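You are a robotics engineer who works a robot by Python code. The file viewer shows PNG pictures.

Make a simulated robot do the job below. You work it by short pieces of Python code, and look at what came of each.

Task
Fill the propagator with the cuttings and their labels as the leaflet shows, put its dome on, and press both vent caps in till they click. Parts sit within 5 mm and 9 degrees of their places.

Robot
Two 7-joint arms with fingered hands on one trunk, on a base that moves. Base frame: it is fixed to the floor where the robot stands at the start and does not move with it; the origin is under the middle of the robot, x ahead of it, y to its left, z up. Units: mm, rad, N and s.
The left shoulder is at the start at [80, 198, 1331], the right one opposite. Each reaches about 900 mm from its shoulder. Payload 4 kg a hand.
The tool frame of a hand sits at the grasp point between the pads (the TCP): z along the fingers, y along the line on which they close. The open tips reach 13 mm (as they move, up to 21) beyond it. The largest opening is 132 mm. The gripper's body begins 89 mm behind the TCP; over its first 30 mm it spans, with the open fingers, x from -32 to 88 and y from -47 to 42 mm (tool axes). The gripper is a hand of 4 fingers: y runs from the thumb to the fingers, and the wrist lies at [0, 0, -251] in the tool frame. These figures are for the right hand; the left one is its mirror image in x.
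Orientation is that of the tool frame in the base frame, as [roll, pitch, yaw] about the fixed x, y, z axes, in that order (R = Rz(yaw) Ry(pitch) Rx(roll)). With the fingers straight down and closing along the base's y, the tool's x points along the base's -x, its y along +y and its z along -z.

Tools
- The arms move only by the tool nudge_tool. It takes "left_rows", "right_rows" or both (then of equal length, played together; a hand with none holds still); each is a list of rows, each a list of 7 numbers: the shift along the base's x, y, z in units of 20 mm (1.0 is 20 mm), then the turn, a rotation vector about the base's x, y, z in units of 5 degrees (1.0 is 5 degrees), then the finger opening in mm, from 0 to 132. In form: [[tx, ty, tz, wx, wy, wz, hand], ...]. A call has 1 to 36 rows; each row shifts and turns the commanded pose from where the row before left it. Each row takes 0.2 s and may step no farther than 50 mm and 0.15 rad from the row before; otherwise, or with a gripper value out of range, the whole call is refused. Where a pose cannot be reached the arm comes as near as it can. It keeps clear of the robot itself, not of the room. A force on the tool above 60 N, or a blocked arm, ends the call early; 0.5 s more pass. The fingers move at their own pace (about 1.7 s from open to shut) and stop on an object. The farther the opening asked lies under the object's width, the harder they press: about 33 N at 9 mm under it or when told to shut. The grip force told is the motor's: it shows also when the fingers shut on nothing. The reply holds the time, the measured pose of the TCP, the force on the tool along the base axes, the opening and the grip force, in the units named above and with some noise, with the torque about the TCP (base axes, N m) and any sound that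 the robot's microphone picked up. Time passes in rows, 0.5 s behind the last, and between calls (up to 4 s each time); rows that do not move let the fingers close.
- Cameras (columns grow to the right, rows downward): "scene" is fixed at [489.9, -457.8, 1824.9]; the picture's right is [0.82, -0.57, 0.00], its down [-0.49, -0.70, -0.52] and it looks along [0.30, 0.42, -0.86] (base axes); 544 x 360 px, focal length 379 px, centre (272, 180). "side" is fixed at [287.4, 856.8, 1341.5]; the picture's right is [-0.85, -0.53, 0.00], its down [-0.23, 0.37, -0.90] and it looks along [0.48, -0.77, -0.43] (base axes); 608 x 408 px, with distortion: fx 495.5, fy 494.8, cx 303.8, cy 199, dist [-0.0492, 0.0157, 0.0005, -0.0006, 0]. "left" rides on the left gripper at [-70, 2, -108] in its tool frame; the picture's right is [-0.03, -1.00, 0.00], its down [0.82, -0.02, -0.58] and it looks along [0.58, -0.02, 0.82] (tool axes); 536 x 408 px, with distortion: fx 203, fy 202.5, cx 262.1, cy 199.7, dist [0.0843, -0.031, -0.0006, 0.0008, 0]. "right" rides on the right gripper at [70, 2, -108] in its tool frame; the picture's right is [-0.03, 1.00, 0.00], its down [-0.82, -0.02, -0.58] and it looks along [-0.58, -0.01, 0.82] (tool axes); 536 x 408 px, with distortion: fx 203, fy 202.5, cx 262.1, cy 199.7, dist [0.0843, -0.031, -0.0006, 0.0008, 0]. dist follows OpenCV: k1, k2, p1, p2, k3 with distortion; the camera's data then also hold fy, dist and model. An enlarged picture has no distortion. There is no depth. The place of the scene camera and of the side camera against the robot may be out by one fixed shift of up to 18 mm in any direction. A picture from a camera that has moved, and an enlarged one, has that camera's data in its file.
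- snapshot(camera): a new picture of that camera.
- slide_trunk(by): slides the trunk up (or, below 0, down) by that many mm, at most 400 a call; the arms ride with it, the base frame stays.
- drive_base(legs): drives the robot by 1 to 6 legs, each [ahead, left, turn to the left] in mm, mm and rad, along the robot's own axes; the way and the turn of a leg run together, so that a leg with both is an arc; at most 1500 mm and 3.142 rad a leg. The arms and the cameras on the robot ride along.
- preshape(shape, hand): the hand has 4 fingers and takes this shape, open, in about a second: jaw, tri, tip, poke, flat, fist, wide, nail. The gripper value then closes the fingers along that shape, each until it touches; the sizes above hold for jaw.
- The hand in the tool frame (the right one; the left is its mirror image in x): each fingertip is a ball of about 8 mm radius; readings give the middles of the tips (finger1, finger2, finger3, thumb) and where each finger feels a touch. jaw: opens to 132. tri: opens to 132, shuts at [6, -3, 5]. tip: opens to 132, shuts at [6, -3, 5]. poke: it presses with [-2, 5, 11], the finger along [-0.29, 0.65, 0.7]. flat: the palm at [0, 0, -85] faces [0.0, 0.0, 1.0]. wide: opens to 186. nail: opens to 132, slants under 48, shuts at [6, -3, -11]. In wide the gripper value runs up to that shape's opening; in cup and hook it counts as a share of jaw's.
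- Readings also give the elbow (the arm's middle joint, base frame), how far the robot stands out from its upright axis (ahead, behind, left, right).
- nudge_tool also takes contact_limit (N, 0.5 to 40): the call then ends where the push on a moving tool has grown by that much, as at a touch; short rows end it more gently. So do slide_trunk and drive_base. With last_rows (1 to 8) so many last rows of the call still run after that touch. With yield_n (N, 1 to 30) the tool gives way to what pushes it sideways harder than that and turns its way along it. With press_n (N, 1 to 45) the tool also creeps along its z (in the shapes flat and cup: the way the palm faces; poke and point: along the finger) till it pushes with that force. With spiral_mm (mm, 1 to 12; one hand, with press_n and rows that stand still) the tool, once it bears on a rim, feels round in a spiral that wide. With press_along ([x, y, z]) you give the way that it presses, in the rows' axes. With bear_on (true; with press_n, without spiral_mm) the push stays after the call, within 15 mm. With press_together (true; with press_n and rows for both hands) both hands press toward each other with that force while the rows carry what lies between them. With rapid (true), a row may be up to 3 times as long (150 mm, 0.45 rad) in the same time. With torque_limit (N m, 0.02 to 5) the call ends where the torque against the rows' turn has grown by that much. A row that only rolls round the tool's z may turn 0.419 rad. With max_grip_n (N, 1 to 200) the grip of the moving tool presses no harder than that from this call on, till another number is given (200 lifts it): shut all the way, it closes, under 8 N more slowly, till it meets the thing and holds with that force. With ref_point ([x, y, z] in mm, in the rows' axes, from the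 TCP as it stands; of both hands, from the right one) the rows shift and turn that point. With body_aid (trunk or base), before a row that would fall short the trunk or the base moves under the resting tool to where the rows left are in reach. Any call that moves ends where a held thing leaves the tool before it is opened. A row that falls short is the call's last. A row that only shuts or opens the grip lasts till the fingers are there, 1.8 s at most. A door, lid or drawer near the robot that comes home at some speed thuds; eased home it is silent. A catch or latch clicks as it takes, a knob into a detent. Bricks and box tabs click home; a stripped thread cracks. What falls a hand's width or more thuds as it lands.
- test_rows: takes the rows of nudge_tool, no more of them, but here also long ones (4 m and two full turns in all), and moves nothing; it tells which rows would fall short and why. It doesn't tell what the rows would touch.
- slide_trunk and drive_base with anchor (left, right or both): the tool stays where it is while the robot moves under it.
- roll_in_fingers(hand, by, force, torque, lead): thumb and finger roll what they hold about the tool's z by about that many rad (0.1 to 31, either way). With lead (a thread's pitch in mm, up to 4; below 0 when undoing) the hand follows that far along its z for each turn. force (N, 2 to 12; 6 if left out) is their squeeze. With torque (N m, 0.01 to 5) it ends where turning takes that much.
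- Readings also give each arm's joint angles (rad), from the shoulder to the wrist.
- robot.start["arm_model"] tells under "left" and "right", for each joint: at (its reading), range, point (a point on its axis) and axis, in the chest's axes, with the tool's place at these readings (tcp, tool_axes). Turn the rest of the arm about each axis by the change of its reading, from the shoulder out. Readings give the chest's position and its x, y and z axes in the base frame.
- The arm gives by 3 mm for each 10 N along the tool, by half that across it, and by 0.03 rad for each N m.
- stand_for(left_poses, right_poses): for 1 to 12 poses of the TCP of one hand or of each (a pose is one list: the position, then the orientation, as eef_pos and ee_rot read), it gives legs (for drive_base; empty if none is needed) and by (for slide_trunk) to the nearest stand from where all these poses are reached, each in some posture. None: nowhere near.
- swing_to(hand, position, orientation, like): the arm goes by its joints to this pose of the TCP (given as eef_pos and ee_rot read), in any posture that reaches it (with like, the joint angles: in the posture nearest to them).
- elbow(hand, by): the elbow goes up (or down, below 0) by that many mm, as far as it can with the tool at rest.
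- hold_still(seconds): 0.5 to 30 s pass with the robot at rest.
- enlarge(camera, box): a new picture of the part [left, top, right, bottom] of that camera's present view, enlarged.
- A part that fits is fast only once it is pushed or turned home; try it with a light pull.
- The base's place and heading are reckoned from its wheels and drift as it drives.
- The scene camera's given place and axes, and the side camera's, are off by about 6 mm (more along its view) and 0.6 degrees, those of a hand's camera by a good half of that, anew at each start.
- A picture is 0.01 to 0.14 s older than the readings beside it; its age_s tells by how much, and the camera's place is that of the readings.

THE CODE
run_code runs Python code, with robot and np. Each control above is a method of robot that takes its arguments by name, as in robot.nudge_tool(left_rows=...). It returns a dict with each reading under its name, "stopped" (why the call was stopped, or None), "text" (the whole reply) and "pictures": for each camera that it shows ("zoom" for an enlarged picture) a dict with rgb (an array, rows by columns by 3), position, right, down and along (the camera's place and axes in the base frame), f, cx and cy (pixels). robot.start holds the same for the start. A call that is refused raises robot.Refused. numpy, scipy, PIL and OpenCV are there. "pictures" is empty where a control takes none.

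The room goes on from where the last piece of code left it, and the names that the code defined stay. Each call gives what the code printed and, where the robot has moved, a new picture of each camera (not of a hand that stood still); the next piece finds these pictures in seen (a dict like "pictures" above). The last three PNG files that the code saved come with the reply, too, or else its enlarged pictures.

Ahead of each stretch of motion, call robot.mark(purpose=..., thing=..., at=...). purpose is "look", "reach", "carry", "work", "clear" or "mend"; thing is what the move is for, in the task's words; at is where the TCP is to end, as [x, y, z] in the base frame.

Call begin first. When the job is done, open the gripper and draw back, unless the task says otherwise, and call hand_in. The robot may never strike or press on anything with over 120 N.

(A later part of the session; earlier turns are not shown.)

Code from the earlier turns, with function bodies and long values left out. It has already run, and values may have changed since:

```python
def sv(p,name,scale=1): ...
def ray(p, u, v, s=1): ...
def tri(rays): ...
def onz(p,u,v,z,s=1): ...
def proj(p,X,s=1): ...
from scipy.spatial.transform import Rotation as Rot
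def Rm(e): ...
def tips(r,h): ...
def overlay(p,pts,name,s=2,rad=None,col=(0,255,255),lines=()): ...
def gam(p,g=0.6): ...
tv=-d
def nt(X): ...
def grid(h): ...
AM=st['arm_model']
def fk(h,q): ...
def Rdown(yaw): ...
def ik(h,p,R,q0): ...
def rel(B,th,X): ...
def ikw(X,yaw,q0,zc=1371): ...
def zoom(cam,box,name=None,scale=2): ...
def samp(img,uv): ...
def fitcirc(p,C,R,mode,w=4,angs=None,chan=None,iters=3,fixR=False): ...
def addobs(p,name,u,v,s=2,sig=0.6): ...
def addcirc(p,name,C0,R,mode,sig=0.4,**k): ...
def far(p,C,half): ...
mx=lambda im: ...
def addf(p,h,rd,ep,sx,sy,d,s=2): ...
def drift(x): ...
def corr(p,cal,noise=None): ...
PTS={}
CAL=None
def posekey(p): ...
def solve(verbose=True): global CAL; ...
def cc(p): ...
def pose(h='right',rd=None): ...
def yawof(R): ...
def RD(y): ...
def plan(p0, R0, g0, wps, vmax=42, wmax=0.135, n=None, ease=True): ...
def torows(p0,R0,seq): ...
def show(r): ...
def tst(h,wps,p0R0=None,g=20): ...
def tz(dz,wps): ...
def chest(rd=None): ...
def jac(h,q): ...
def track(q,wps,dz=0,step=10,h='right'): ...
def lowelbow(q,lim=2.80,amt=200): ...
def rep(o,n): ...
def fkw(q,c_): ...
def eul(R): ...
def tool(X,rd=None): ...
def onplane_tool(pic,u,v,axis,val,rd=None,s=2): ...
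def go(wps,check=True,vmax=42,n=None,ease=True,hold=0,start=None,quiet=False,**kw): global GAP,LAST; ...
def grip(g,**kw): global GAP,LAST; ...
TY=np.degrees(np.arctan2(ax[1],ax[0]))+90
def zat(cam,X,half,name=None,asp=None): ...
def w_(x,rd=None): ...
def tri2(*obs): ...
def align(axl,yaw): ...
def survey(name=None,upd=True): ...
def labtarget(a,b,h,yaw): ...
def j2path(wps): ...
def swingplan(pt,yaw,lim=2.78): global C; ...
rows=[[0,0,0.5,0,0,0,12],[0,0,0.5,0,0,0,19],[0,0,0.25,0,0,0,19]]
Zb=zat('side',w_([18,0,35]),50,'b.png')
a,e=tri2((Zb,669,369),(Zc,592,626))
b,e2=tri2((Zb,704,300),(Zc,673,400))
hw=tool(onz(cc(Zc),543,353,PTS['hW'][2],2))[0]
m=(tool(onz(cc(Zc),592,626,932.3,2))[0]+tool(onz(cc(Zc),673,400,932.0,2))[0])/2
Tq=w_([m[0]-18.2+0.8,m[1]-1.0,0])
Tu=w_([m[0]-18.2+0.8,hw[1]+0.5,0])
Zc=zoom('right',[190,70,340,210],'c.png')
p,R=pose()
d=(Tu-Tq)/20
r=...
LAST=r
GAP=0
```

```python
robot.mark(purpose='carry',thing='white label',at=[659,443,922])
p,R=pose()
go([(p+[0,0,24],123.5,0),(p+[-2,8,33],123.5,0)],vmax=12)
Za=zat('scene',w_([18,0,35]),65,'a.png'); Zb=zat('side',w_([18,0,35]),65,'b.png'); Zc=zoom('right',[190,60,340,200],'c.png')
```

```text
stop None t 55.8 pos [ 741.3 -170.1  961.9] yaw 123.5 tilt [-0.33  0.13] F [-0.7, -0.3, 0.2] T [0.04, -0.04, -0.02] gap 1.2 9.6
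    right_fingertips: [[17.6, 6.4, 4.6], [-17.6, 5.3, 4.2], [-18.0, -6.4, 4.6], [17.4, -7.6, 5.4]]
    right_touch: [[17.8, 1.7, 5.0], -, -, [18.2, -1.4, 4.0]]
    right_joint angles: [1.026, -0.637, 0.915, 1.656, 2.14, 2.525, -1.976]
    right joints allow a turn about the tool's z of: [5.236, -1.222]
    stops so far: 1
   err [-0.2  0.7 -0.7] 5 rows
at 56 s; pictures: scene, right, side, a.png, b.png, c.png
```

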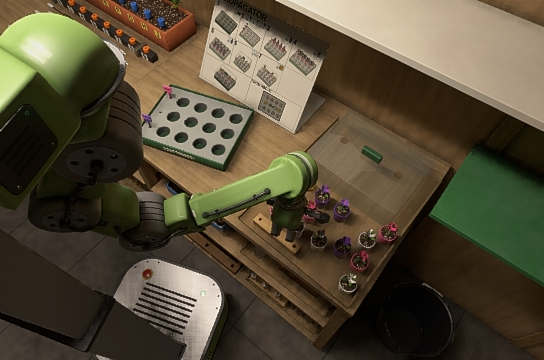

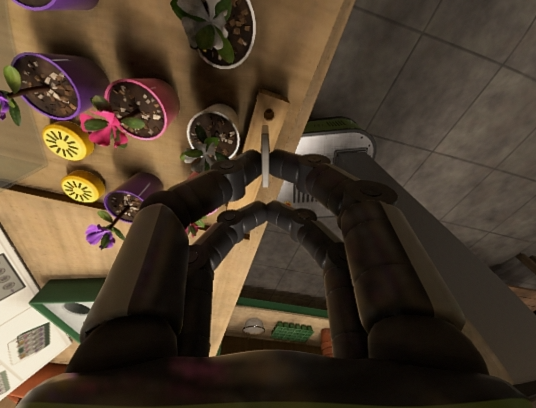

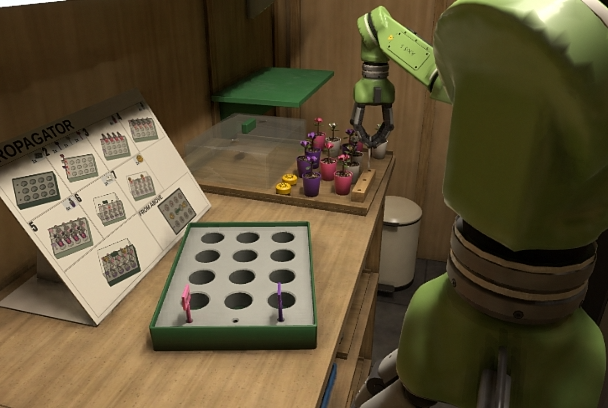

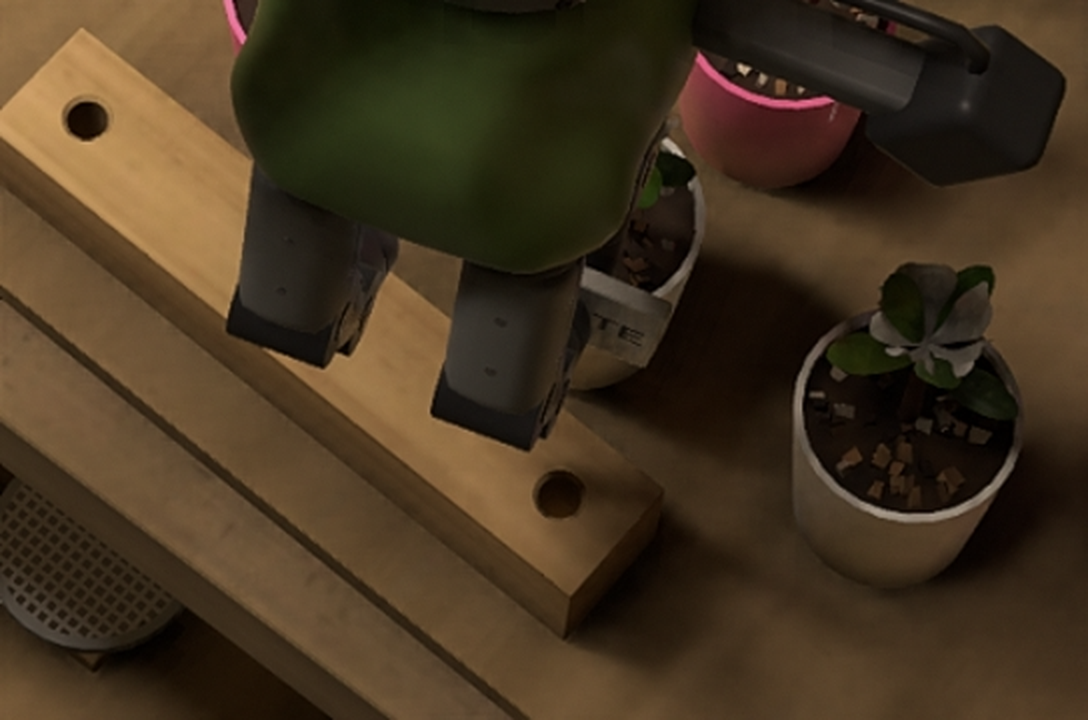

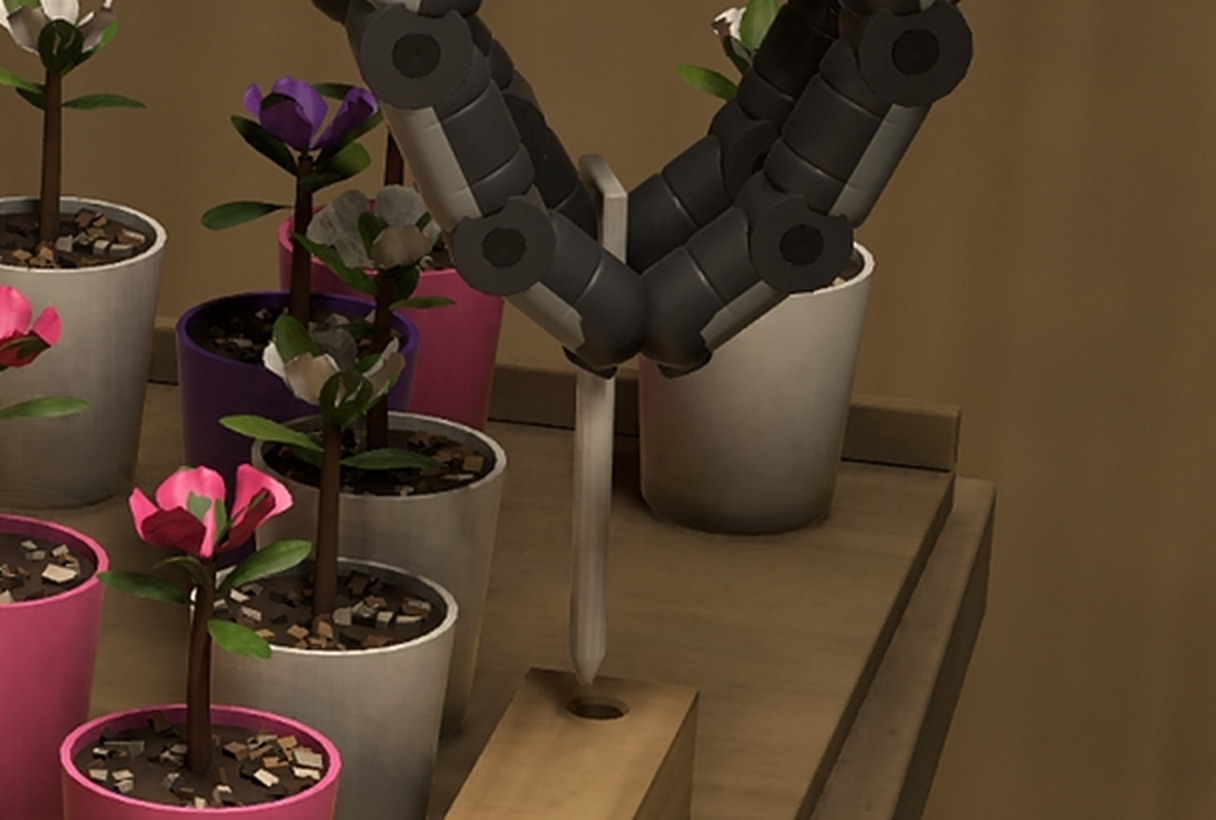

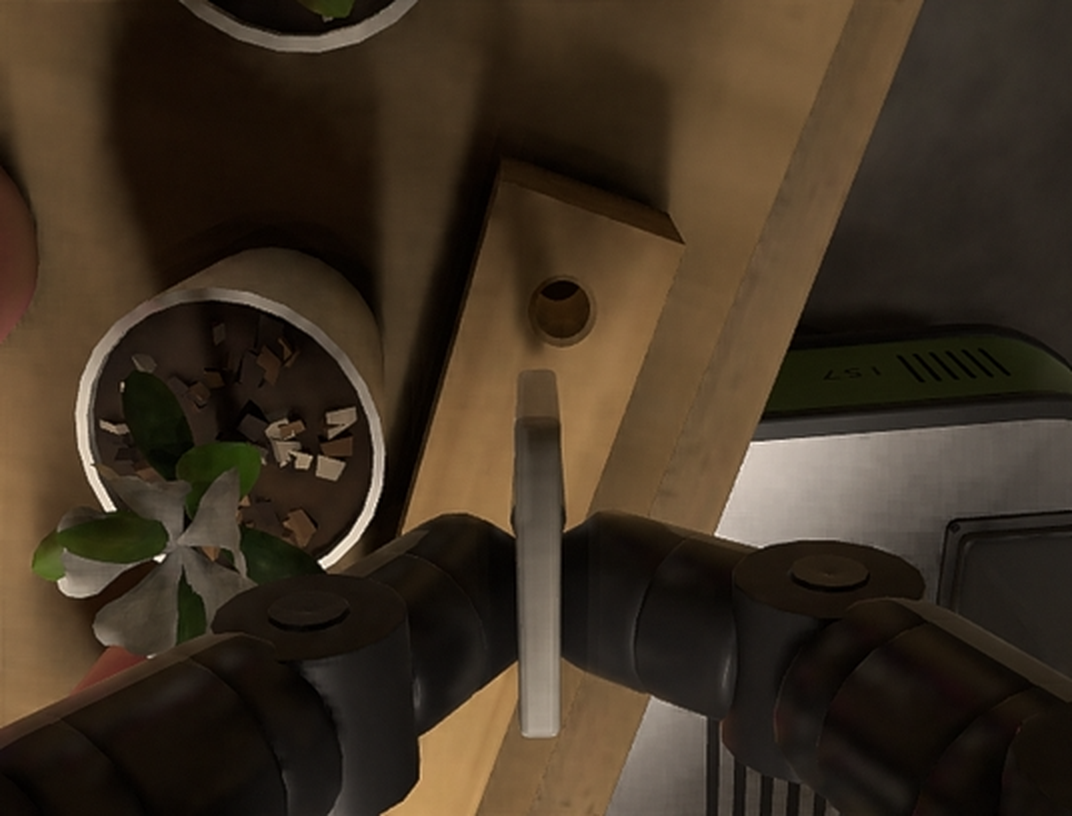

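```python
a,e=tri2((Zb,615,198),(Zc,540,731)); b,e2=tri2((Zb,594,159),(Zc,539,424)); b2,e3=tri2((Zb,594,159),(Za,664,303)); print(tool([a,b,b2]),e,e2,e3)
aT,bT=tool([a,b]); top=(aT+bT)/2
p,R=pose(); o,d=ray(cc(Zb),588,681,2); o=R.T@(o-p); d=R.T@d
cands=[o+d*s for s in np.arange(1000,1300,0.1)]; cands=[c for c in cands if abs(np.linalg.norm(c-top)-83.3)<0.06]; print(cands)
ex=(bT-aT)/np.linalg.norm(bT-aT); print('flag normal lean',np.degrees(np.arcsin(ex[2])))
tipL=min(cands,key=lambda c:abs(c[0]-12)); axl=(tipL-top)/np.linalg.norm(tipL-top); print(top,axl*100)
wp=[([735,-135,963],123.5,0),([728,-65,961],123.5,0),([732,10,964],123.5,0),([715,200,978],123.5,0),([666,420,972],123.5,0),([659,443,960],123.5,0)]
o,t=j2path(wp); print(t); [print(x) for x in o]
print(nt([w_(tipL),PTS['W1'],PTS['P1']]),nt(np.array([w[0] for w in wp[:4]])+RD(123)@tipL))
```

```text
[[ 8.89 -2.34 -4.18]
 [37.39 -1.7  -1.3 ]
 [36.75 -1.63 -1.8 ]] [0.5, 0.5] [0.7, 0.7] [0.6, 0.6]
[array([-29.88,  -7.84,  61.3 ]), array([-29.79,  -7.83,  61.33]), array([-29.7 ,  -7.81,  61.37]), array([-29.61,  -7.8 ,  61.41]), array([17.15, -0.2 , 80.29]), array([17.25, -0.19, 80.33]), array([17.34, -0.17, 80.36]), array([17.43, -0.16, 80.4 ])]
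flag normal lean 5.76468705060068
[23.14 -2.02 -2.74] [-7.19  2.19 99.72]
every row is in reach
([737.0, -150.0, 963.0], np.float64(0.96), np.float64(-0.67), np.float64(2.52))
([732.0, -116.0, 963.0], np.float64(0.84), np.float64(-0.7), np.float64(2.53))
([728.0, -76.0, 961.0], np.float64(0.68), np.float64(-0.7), np.float64(2.54))
([729.0, -36.0, 962.0], np.float64(0.51), np.float64(-0.68), np.float64(2.56))
([732.0, 5.0, 964.0], np.float64(0.36), np.float64(-0.63), np.float64(2.6))
([731.0, 45.0, 966.0], np.float64(0.22), np.float64(-0.58), np.float64(2.64))
([728.0, 85.0, 970.0], np.float64(0.08), np.float64(-0.52), np.float64(2.68))
([724.0, 126.0, 974.0], np.float64(-0.03), np.float64(-0.45), np.float64(2.71))
([719.0, 166.0, 977.0], np.float64(-0.14), np.float64(-0.36), np.float64(2.74))
([714.0, 206.0, 978.0], np.float64(-0.23), np.float64(-0.25), np.float64(2.74))
([708.0, 246.0, 978.0], np.float64(-0.31), np.float64(-0.13), np.float64(2.71))
([700.0, 285.0, 977.0], np.float64(-0.38), np.float64(0.0), np.float64(2.67))
([691.0, 325.0, 977.0], np.float64(-0.45), np.float64(0.14), np.float64(2.61))
([681.0, 364.0, 975.0], np.float64(-0.5), np.float64(0.28), np.float64(2.52))
([671.0, 403.0, 973.0], np.float64(-0.55), np.float64(0.42), np.float64(2.41))
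([663.0, 432.0, 968.0], np.float64(-0.59), np.float64(0.54), np.float64(2.3))
([659.0, 443.0, 960.0], np.float64(-0.6), np.float64(0.59), np.float64(2.22))
[[  55.62 -384.55  881.53]
 [  96.27 -367.77  896.49]
 [ 102.88 -300.74  896.9 ]] [[  59.53 -349.42  882.71]
 [  72.17 -280.22  880.71]
 [  96.76 -209.25  883.71]
 [ 132.99  -21.96  897.71]]
at 56 s; pictures: scene, side
```

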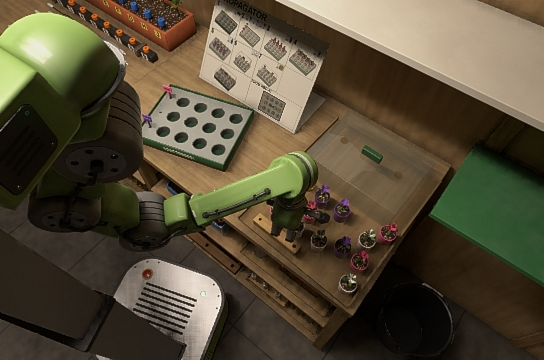

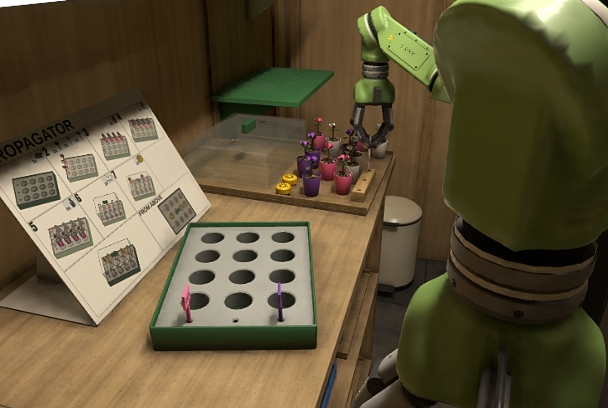

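```python
def j2path(wps):
    p0,R0=pose(); W=[(np.array(p,float),RD(y) if np.isscalar(y) else y,g) for p,y,g in wps]
    seq=plan(p0,R0,GAP,W); q=np.array(LAST['right_joint angles']); out=[]; c,C=chest(); lo,hi=np.array(AM['right']['range']).T
    X0,Rr0,_,_=jac('right',q); dp=X0-C.T@(p0-c)
    for p,R in [(s[0],s[1]) for s in seq]:
        pt=C.T@(p-c)+dp; Rt=C.T@R; Xa,Ra,_,_=jac('right',q); rv=Rot.from_matrix(Rt@Ra.T).as_rotvec()
        for k in (0.34,0.67,1,1):
            for it in range(2):
                X,Rc,J,P=jac('right',q); e=np.r_[(Xa+(pt-Xa)*k-X)/1000,Rot.from_matrix(Rot.from_rotvec(rv*k).as_matrix()@Ra@Rc.T).as_rotvec()]
                q=np.clip(q+J.T@np.linalg.solve(J@J.T+1e-5*np.eye(6),e),lo,hi)
        out.append((p.round(0).tolist(),round(float(q[0]),2),round(float(q[1]),2),round(float(q[5]),2),round(float(q[6]),2)))
    return out,robot.test_rows(right_rows=torows(p0,R0,seq))['text'].split('\n')[0]
axl=np.array([-0.078,0.018,0.997]); axl/=np.linalg.norm(axl); tipL=np.array([17.6,1.6,81.0])
RL=align(axl,TY); Tp=PTS['lm']+[0,0,9]-RL@tipL
Rt=lambda a: Rot.from_rotvec(tv*np.radians(a)).as_matrix()@RD(123.5)
print(Rt(7)[:,2])
wp=[([739,-135,963],Rt(5),0),([732,-65,962],Rt(7),0),([735,10,964],Rt(5),0),([715,200,979],123.5,0),(Tp+[7,-24,12],RL,0),(Tp,RL,0)]
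o,t=j2path(wp); print(t); [print(x) for x in o]
print(nt(np.array([w[0]+(RD(w[1]) if np.isscalar(w[1]) else w[1])@tipL for w in wp[:4]])))
assert min(x[2] for x in o)>-0.66
r=go(wp)
if not r['stopped']:
    Za=zat('scene',w_([18,0,45]),65,'a.png'); Zb=zat('side',w_([18,0,45]),60,'b.png'); Zc=zoom('right',[190,60,340,200],'c.png')
```

```text
[-0.12 -0.03 -0.99]
every row is in reach
([740.0, -150.0, 963.0], 0.93, -0.65, 2.6, -1.95)
([737.0, -115.0, 963.0], 0.79, -0.68, 2.67, -1.88)
([732.0, -75.0, 962.0], 0.64, -0.69, 2.72, -1.77)
([733.0, -34.0, 962.0], 0.5, -0.66, 2.76, -1.65)
([735.0, 6.0, 964.0], 0.36, -0.61, 2.77, -1.51)
([734.0, 47.0, 966.0], 0.22, -0.55, 2.78, -1.39)
([730.0, 87.0, 970.0], 0.1, -0.48, 2.8, -1.27)
([726.0, 127.0, 975.0], -0.03, -0.41, 2.81, -1.16)
([720.0, 167.0, 978.0], -0.14, -0.32, 2.81, -1.05)
([714.0, 208.0, 979.0], -0.24, -0.21, 2.79, -0.95)
([707.0, 248.0, 979.0], -0.33, -0.09, 2.76, -0.83)
([698.0, 287.0, 979.0], -0.41, 0.04, 2.72, -0.72)
([689.0, 327.0, 978.0], -0.48, 0.18, 2.66, -0.61)
([678.0, 366.0, 977.0], -0.54, 0.33, 2.57, -0.48)
([668.0, 406.0, 975.0], -0.6, 0.48, 2.46, -0.33)
([660.0, 434.0, 970.0], -0.63, 0.61, 2.33, -0.21)
([656.0, 446.0, 962.0], -0.64, 0.66, 2.25, -0.14)
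[[  54.86 -351.45  881.98]
 [  64.67 -282.24  881.15]
 [  91.13 -211.    882.98]
 [ 131.55  -22.88  898.  ]]
Traceback (most recent call last):
  File "code56", line 21, in <module>
    assert min(x[2] for x in o)>-0.66
           ^^^^^^^^^^^^^^^^^^^^^^^^^^
AssertionError
at 56 s; pictures: scene, side
```

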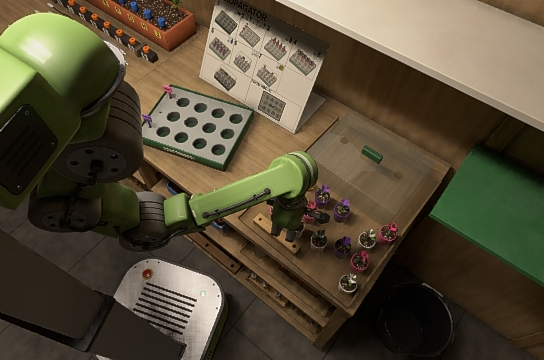

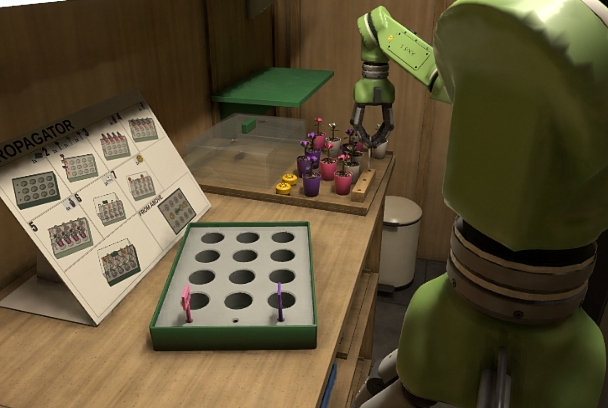

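```python
r=robot.elbow(hand='right',by=-25); LAST=r; show(r)
wp=[([735,-135,963],123.5,0),([727,-65,961],123.5,0),([732,10,964],123.5,0),([715,200,979],123.5,0),(Tp+[7,-24,12],RL,0),(Tp,RL,0)]
o,t=j2path(wp); print(t); [print(x) for x in o[:6]]
assert min(x[2] for x in o)>-0.67
r=go(wp)
if not r['stopped']:
    Za=zat('scene',w_([18,0,45]),65,'a.png'); Zb=zat('side',w_([18,0,45]),60,'b.png'); Zc=zoom('right',[190,60,340,200],'c.png')
```

```text
stop None t 56.5 pos [ 741.5 -170.4  961.9] yaw 123.5 tilt [-0.46  0.11] F [-1.3, -1.4, -0.3] T [0.01, -0.01, 0.01] gap 1.2 9.7
    right_fingertips: [[17.6, 6.4, 4.6], [-17.6, 5.3, 4.2], [-18.0, -6.4, 4.6], [17.4, -7.6, 5.4]]
    right_touch: [[17.5, 1.9, 5.2], -, -, [18.4, -1.6, 5.2]]
    right_joint angles: [1.028, -0.637, 0.916, 1.655, 2.14, 2.525, -1.977]
    stops so far: 1
every row is in reach
([738.0, -150.0, 963.0], 0.96, -0.67, 2.53, -1.91)
([732.0, -116.0, 963.0], 0.84, -0.7, 2.53, -1.79)
([727.0, -76.0, 961.0], 0.68, -0.71, 2.53, -1.64)
([729.0, -35.0, 962.0], 0.51, -0.68, 2.56, -1.49)
([732.0, 5.0, 964.0], 0.36, -0.63, 2.6, -1.37)
([731.0, 46.0, 967.0], 0.21, -0.58, 2.64, -1.25)
Traceback (most recent call last):
  File "code57", line 5, in <module>
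    assert min(x[2] for x in o)>-0.67
           ^^^^^^^^^^^^^^^^^^^^^^^^^^
AssertionError
at 57 s; pictures: scene, side
```

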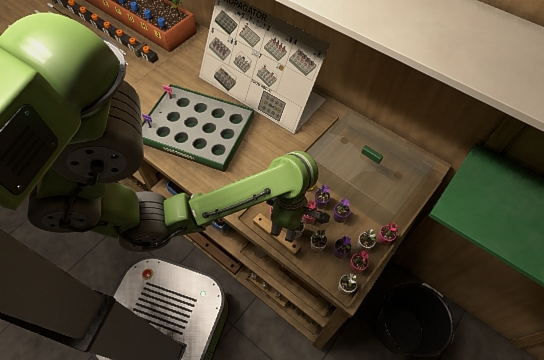

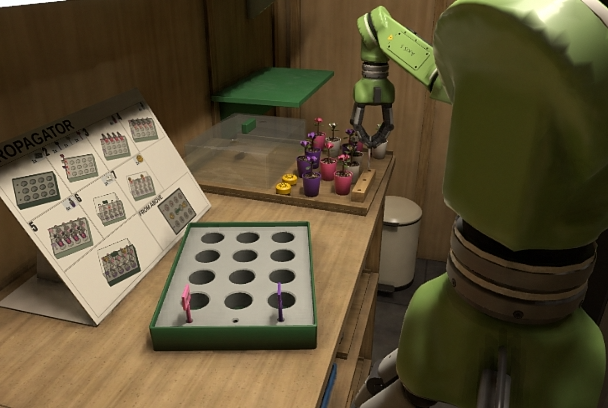

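```python
wp=[([746,-180,1010],123.5,0),([775,-175,1040],123.5,0),([840,-110,1042],123.5,0),([850,0,1036],123.5,0),([780,220,1000],123.5,0),(Tp+[10,-24,14],RL,0),(Tp,RL,0)]
o,t=j2path(wp); print(t); [print(x) for x in o]
wp2=[([744,-135,963],Rt(8),0),([740,-62,962],Rt(11),0),([742,10,964],Rt(7),0),([720,200,975],123.5,0),(Tp+[7,-24,12],RL,0),(Tp,RL,0)]
o,t=j2path(wp2); print(t); [print(x) for x in o[:9]]
print(nt(np.array([w[0]+(RD(w[1]) if np.isscalar(w[1]) else w[1])@tipL for w in wp2[:4]])))
```

```text
every row is in reach
([742.0, -176.0, 982.0], 1.04, -0.67, 2.6, -2.06)
([748.0, -180.0, 1015.0], 1.05, -0.73, 2.73, -2.17)
([778.0, -174.0, 1040.0], 0.99, -0.68, 2.81, -2.19)
([812.0, -152.0, 1042.0], 0.9, -0.56, 2.83, -2.11)
([837.0, -119.0, 1042.0], 0.79, -0.46, 2.85, -2.03)
([845.0, -79.0, 1041.0], 0.68, -0.43, 2.86, -1.92)
([849.0, -39.0, 1039.0], 0.56, -0.4, 2.86, -1.81)
([850.0, 2.0, 1036.0], 0.46, -0.36, 2.86, -1.7)
([846.0, 43.0, 1031.0], 0.35, -0.32, 2.86, -1.59)
([836.0, 82.0, 1025.0], 0.24, -0.27, 2.86, -1.49)
([823.0, 120.0, 1018.0], 0.14, -0.22, 2.86, -1.38)
([807.0, 157.0, 1011.0], 0.03, -0.16, 2.85, -1.27)
([791.0, 194.0, 1004.0], -0.06, -0.09, 2.83, -1.15)
([775.0, 232.0, 999.0], -0.16, -0.0, 2.8, -1.03)
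([757.0, 268.0, 995.0], -0.25, 0.08, 2.76, -0.9)
([736.0, 303.0, 992.0], -0.35, 0.17, 2.72, -0.78)
([714.0, 338.0, 989.0], -0.44, 0.27, 2.66, -0.65)
([693.0, 373.0, 985.0], -0.52, 0.38, 2.58, -0.51)
([673.0, 408.0, 979.0], -0.59, 0.51, 2.46, -0.35)
([661.0, 434.0, 970.0], -0.63, 0.61, 2.33, -0.21)
([656.0, 446.0, 962.0], -0.64, 0.67, 2.25, -0.14)
every row is in reach
([743.0, -157.0, 963.0], 0.94, -0.64, 2.61, -1.98)
([744.0, -124.0, 963.0], 0.8, -0.65, 2.73, -1.94)
([741.0, -82.0, 962.0], 0.65, -0.66, 2.8, -1.86)
([740.0, -41.0, 962.0], 0.52, -0.64, 2.85, -1.76)
([742.0, 0.0, 964.0], 0.39, -0.59, 2.84, -1.61)
([741.0, 41.0, 966.0], 0.25, -0.52, 2.85, -1.48)
([738.0, 82.0, 969.0], 0.12, -0.45, 2.85, -1.35)
([732.0, 123.0, 972.0], -0.0, -0.37, 2.85, -1.22)
([726.0, 164.0, 974.0], -0.12, -0.27, 2.84, -1.1)
[[  55.43 -352.83  882.27]
 [  67.56 -281.57  881.77]
 [  95.03 -212.94  883.15]
 [ 136.35  -24.27  894.  ]]
at 57 s; pictures: scene, side
```

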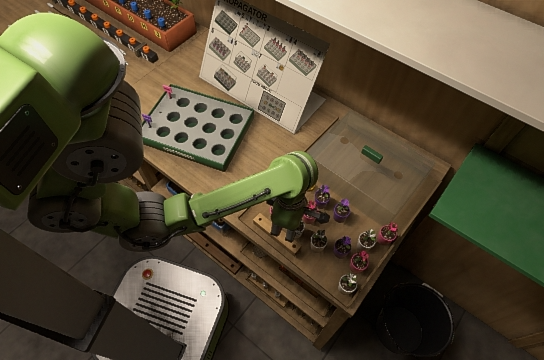

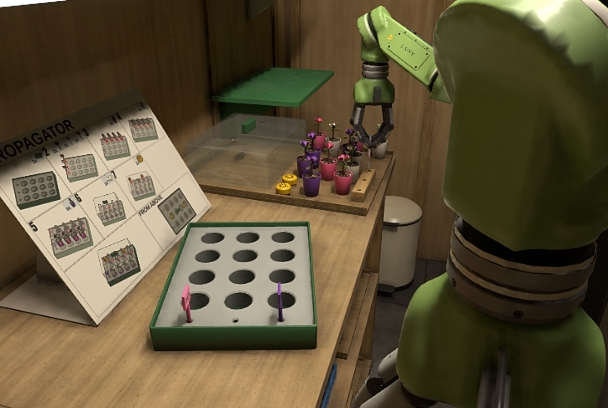

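```python
wp=[([750,-184,1008],123.5,0),([782,-178,1040],123.5,0),([840,-110,1042],123.5,0),([848,0,1036],123.5,0),([780,220,1000],123.5,0),(Tp+[10,-24,14],RL,0),(Tp,RL,0)]
robot.mark(purpose='carry',thing='white label',at=(Tp-[0,0,39]).tolist())
r=go(wp)
if not r['stopped']:
    Za=zat('scene',w_([18,0,45]),65,'a.png'); Zb=zat('side',w_([18,0,45]),60,'b.png'); Zc=zoom('right',[190,60,340,200],'c.png')
```

```text
stop None t 61.2 pos [656.9 443.5 962. ] yaw 124.1 tilt [ 3.62 -3.36] F [0.3, -0.1, -0.5] T [0.03, -0.02, -0.01] gap 1.1 9.4
    right_fingertips: [[17.6, 6.4, 4.6], [-17.6, 5.3, 4.2], [-18.0, -6.4, 4.6], [18.8, -7.4, 5.2]]
    right_touch: [[18.0, 1.7, 4.7], -, -, [18.3, -2.0, 3.9]]
    right_joint angles: [-0.642, 0.648, 0.068, 1.054, 2.243, 2.267, -0.15]
    right joints allow a turn about the tool's z of: [3.142, -3.142]
    stops so far: 1
   err [ 0.43 -2.15 -0.27] 21 rows
at 61 s; pictures: scene, right, side, a.png, b.png, c.png
```

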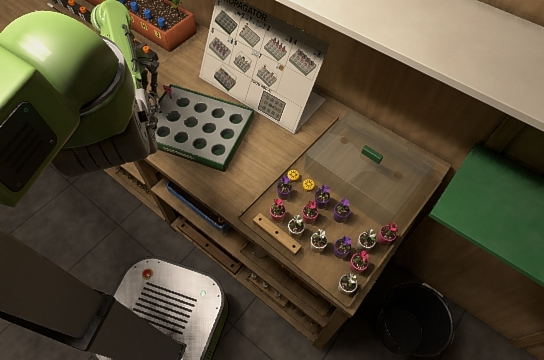

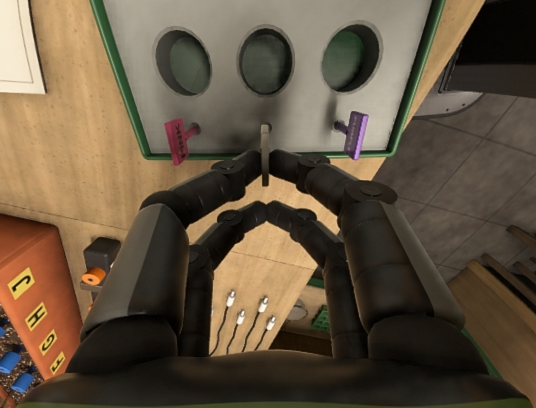

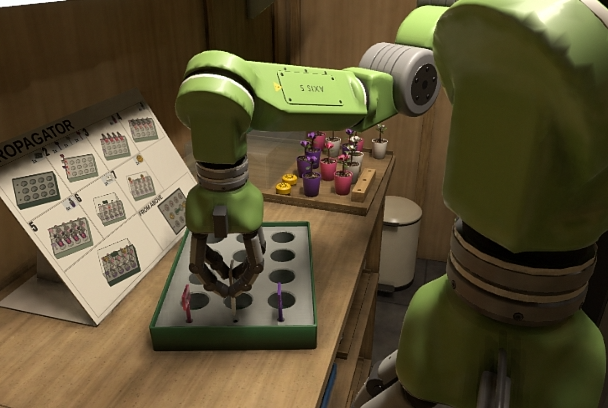

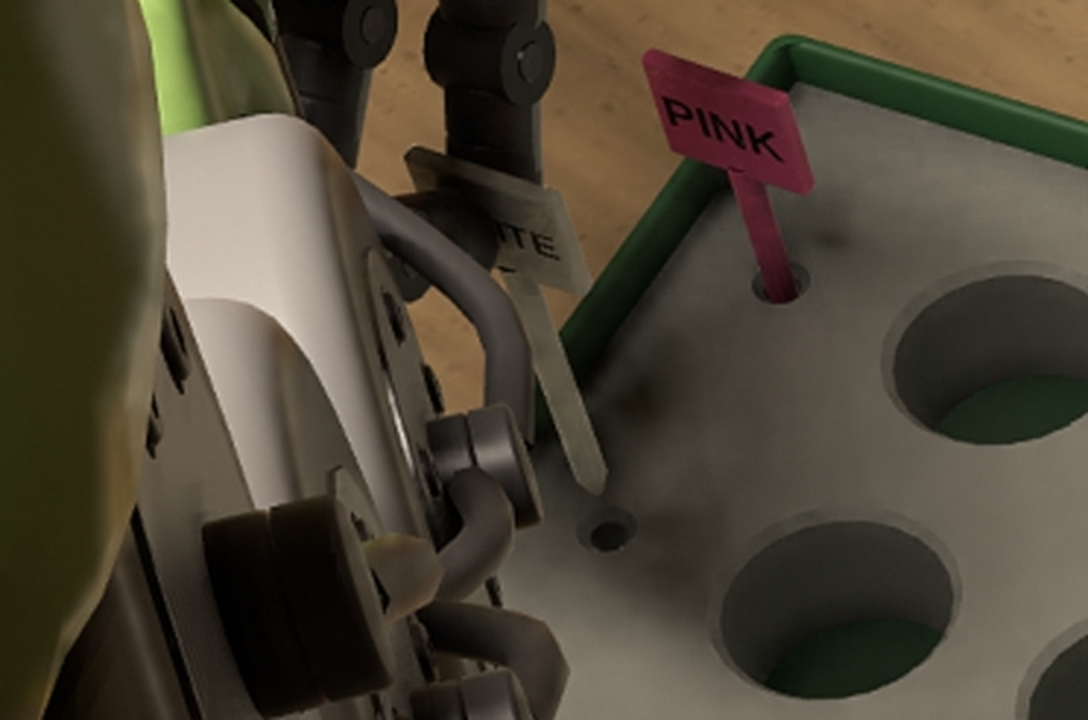

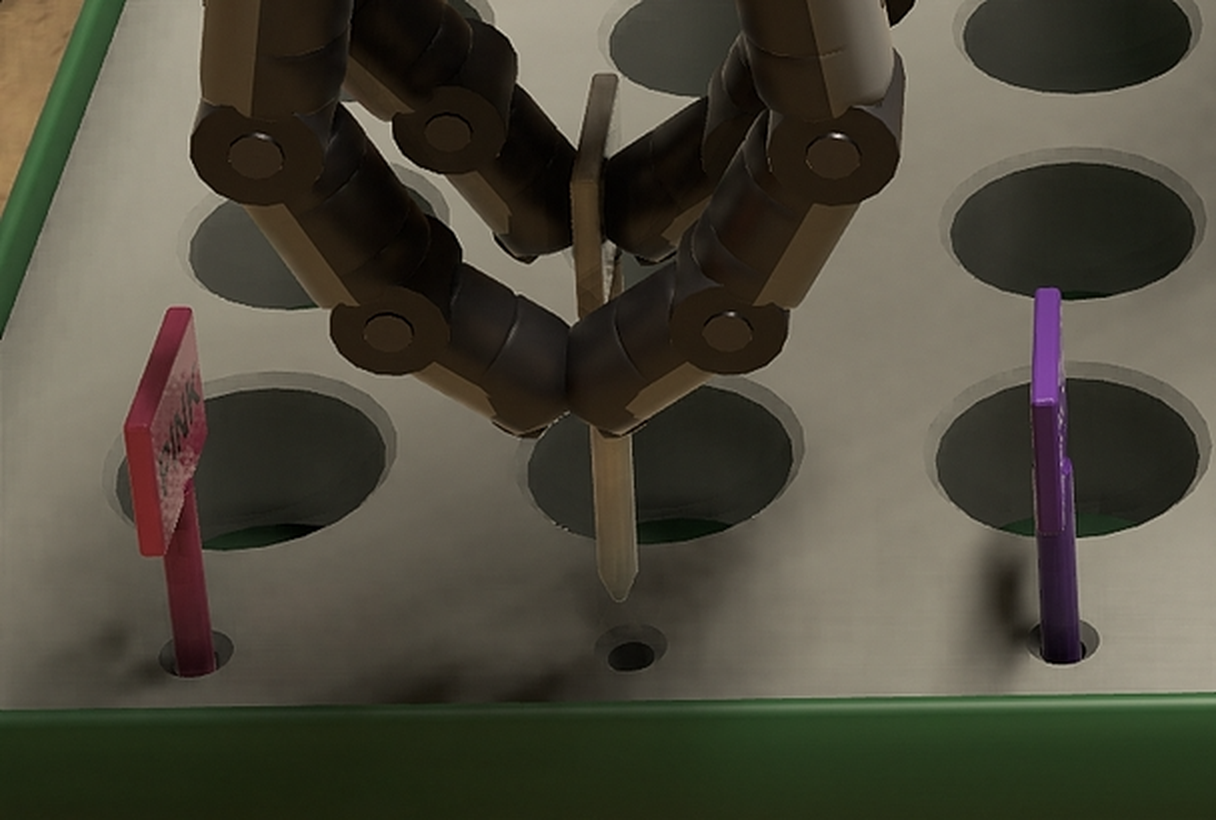

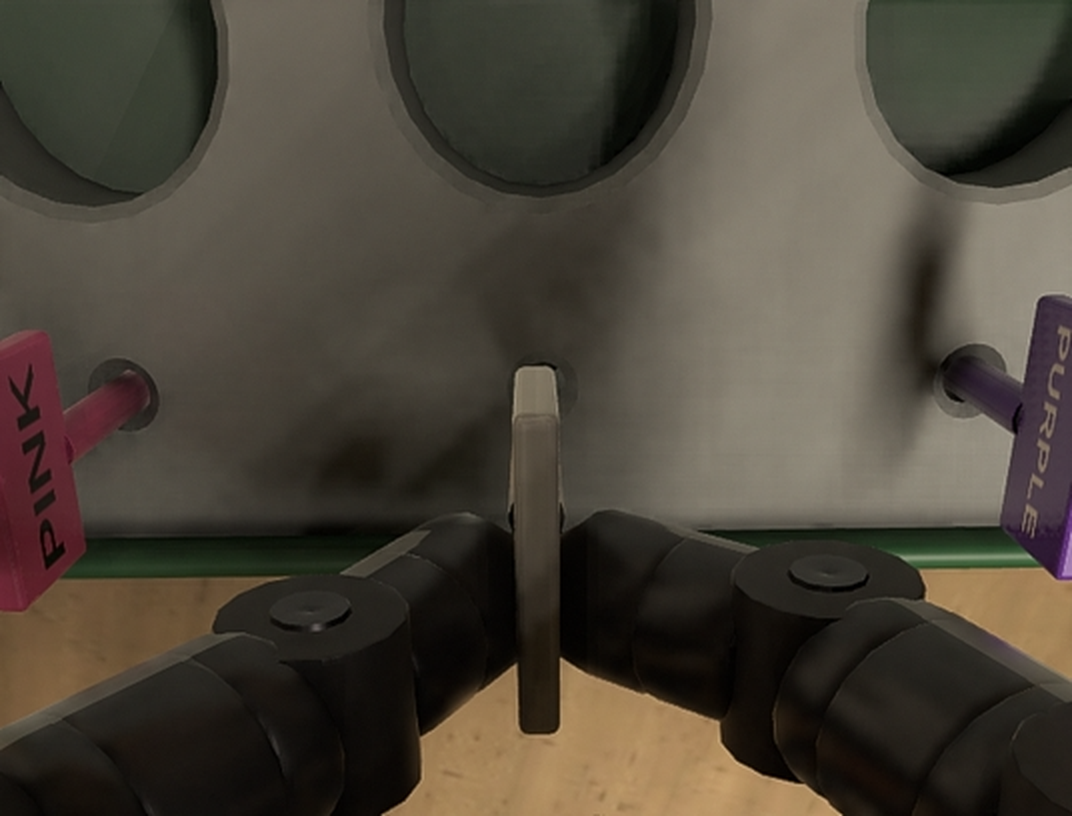

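```python
X,e=tri2((Za,596,491),(Zb,619,598)); Hh,e2=tri2((Za,607,530),(Zb,631,648)); print(X,e,Hh,e2,tool(X),X-Hh)
t1,_=tri2((Za,413,150),(Zb,585,184)); t2,_=tri2((Za,552,192),(Zb,605,77)); print('lean',(t1+t2)/2-X)
d=X-Hh; assert np.linalg.norm(d[:2])<4
p,R=pose(); q=p-[d[0],d[1],0]; dep=d[2]+30.7+3
r=go([(q-[0,0,4.5],R,0),(q-[0,0,11],R,0),(q-[0,0,dep],R,0)],vmax=5,ease=False,contact_limit=3)
Zb=zat('side',w_([18,0,25]),60,'b.png')
```

```text
[670.45 426.62 883.33] [0.1, 0.1] [669.59 425.84 873.71] [0.0, 0.0] [[14.89 -0.23 80.23]] [0.85 0.78 9.61]
lean [ 0.15 -1.76 83.38]
stop stopped in row 9 (right hand): the force on the tool changed by as much as was asked; the commanded pose now lies on the row's line, as far along as the tool got t 63.7 pos [656.8 447.  920.9] yaw 124.1 tilt [ 3.6  -3.23] F [-0.9, 0.0, 2.3] T [-0.06, -0.04, 0.03] gap 1.1 10.0
    right_fingertips: [[17.9, 6.8, 4.4], [-17.6, 5.3, 4.2], [-18.0, -6.4, 4.6], [18.6, -7.2, 5.1]]
    right_touch: [[18.4, 2.2, 5.8], -, -, [18.5, -1.9, 3.8]]
    right_joint angles: [-0.646, 0.684, -0.012, 0.972, 2.365, 2.068, -0.017]
    right joints allow a turn about the tool's z of: [2.967, -2.967]
    stops so far: 1
    stopped in row 9 (right hand): the force on the tool changed by as much as was asked; the commanded pose now lies on the row's line, as far along as the tool got
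   err [0.75 4.28 2.21] 9 rows
at 64 s; pictures: scene, right, side, b.png
```

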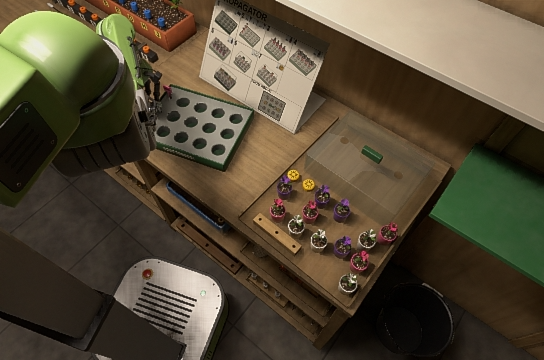

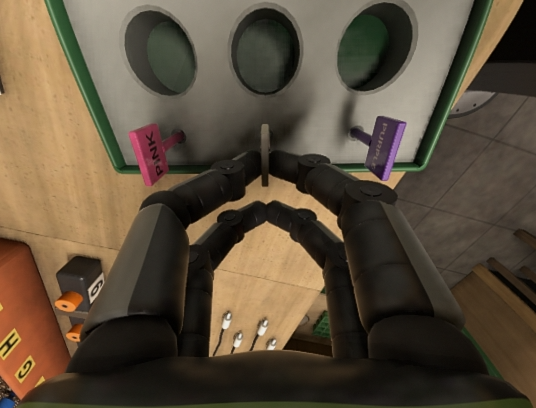

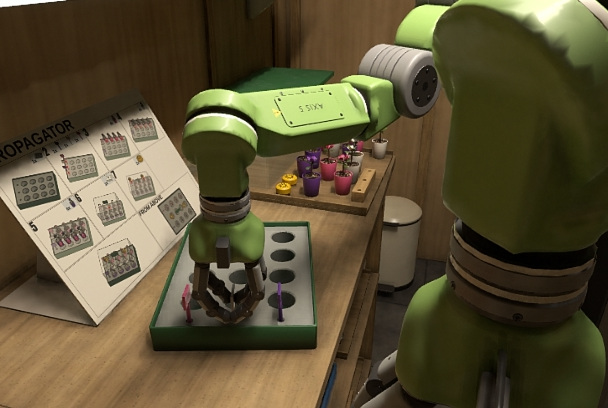

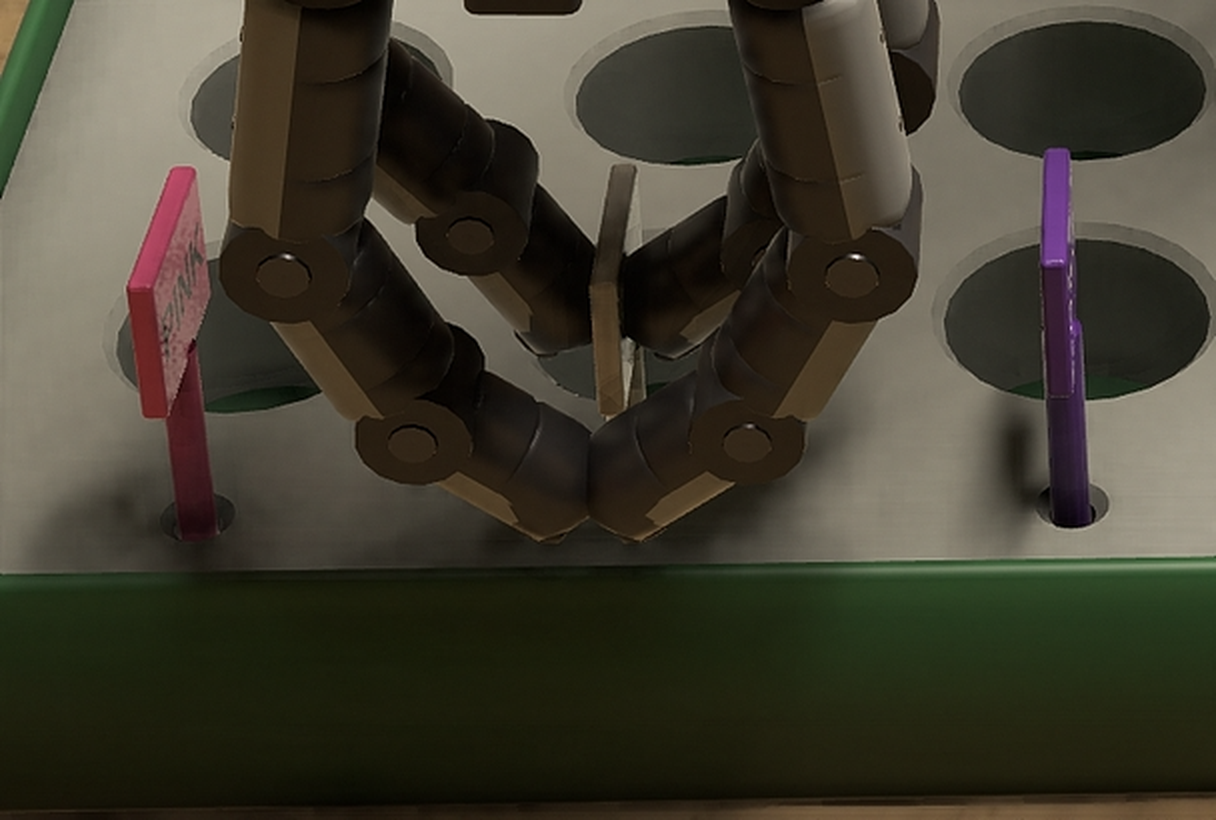

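```python
def handfix(names,pic=None,verbose=True):
    pic=pic or zoom('right',[90,0,440,200]); q=corr(pic,CAL); D=[]
    for n in names:
        o=fitcirc(q,PTS[n],21.25,'up',angs=far(q,PTS[n],110),w=5)
        if o is not None and o[2]>0.7 and o[3]>25: D.append(o[0]-PTS[n]); verbose and print('  ',n,(o[0]-PTS[n])[:2],round(o[1],2),round(o[2],2),o[3])
    return np.array(D)
D=handfix(['f1','m1','b1'])
D=handfix(['f1','m1','b1'],Zc)
Zpp=zoom('side',[295,150,365,202],'a.png'); q=cc(Zpp)
a=np.linspace(0,2*np.pi,60); ring=lambda C,R: np.array(C)+np.c_[R*np.cos(a),R*np.sin(a),0*a]
V=PTS['V1']; overlay(q,[], 'a.png',lines=[ring(V,21.5),ring([V[0],V[1],849.5],17.5)])
print(V)
```

```text
f1 [1.03 0.57] 21.41 1.0 60
   m1 [1.39 1.12] 21.42 1.0 60
   b1 [1.72 1.52] 21.39 1.0 60
[828.33 -42.35 896.5 ]
at 64 s; pictures: a.png
```

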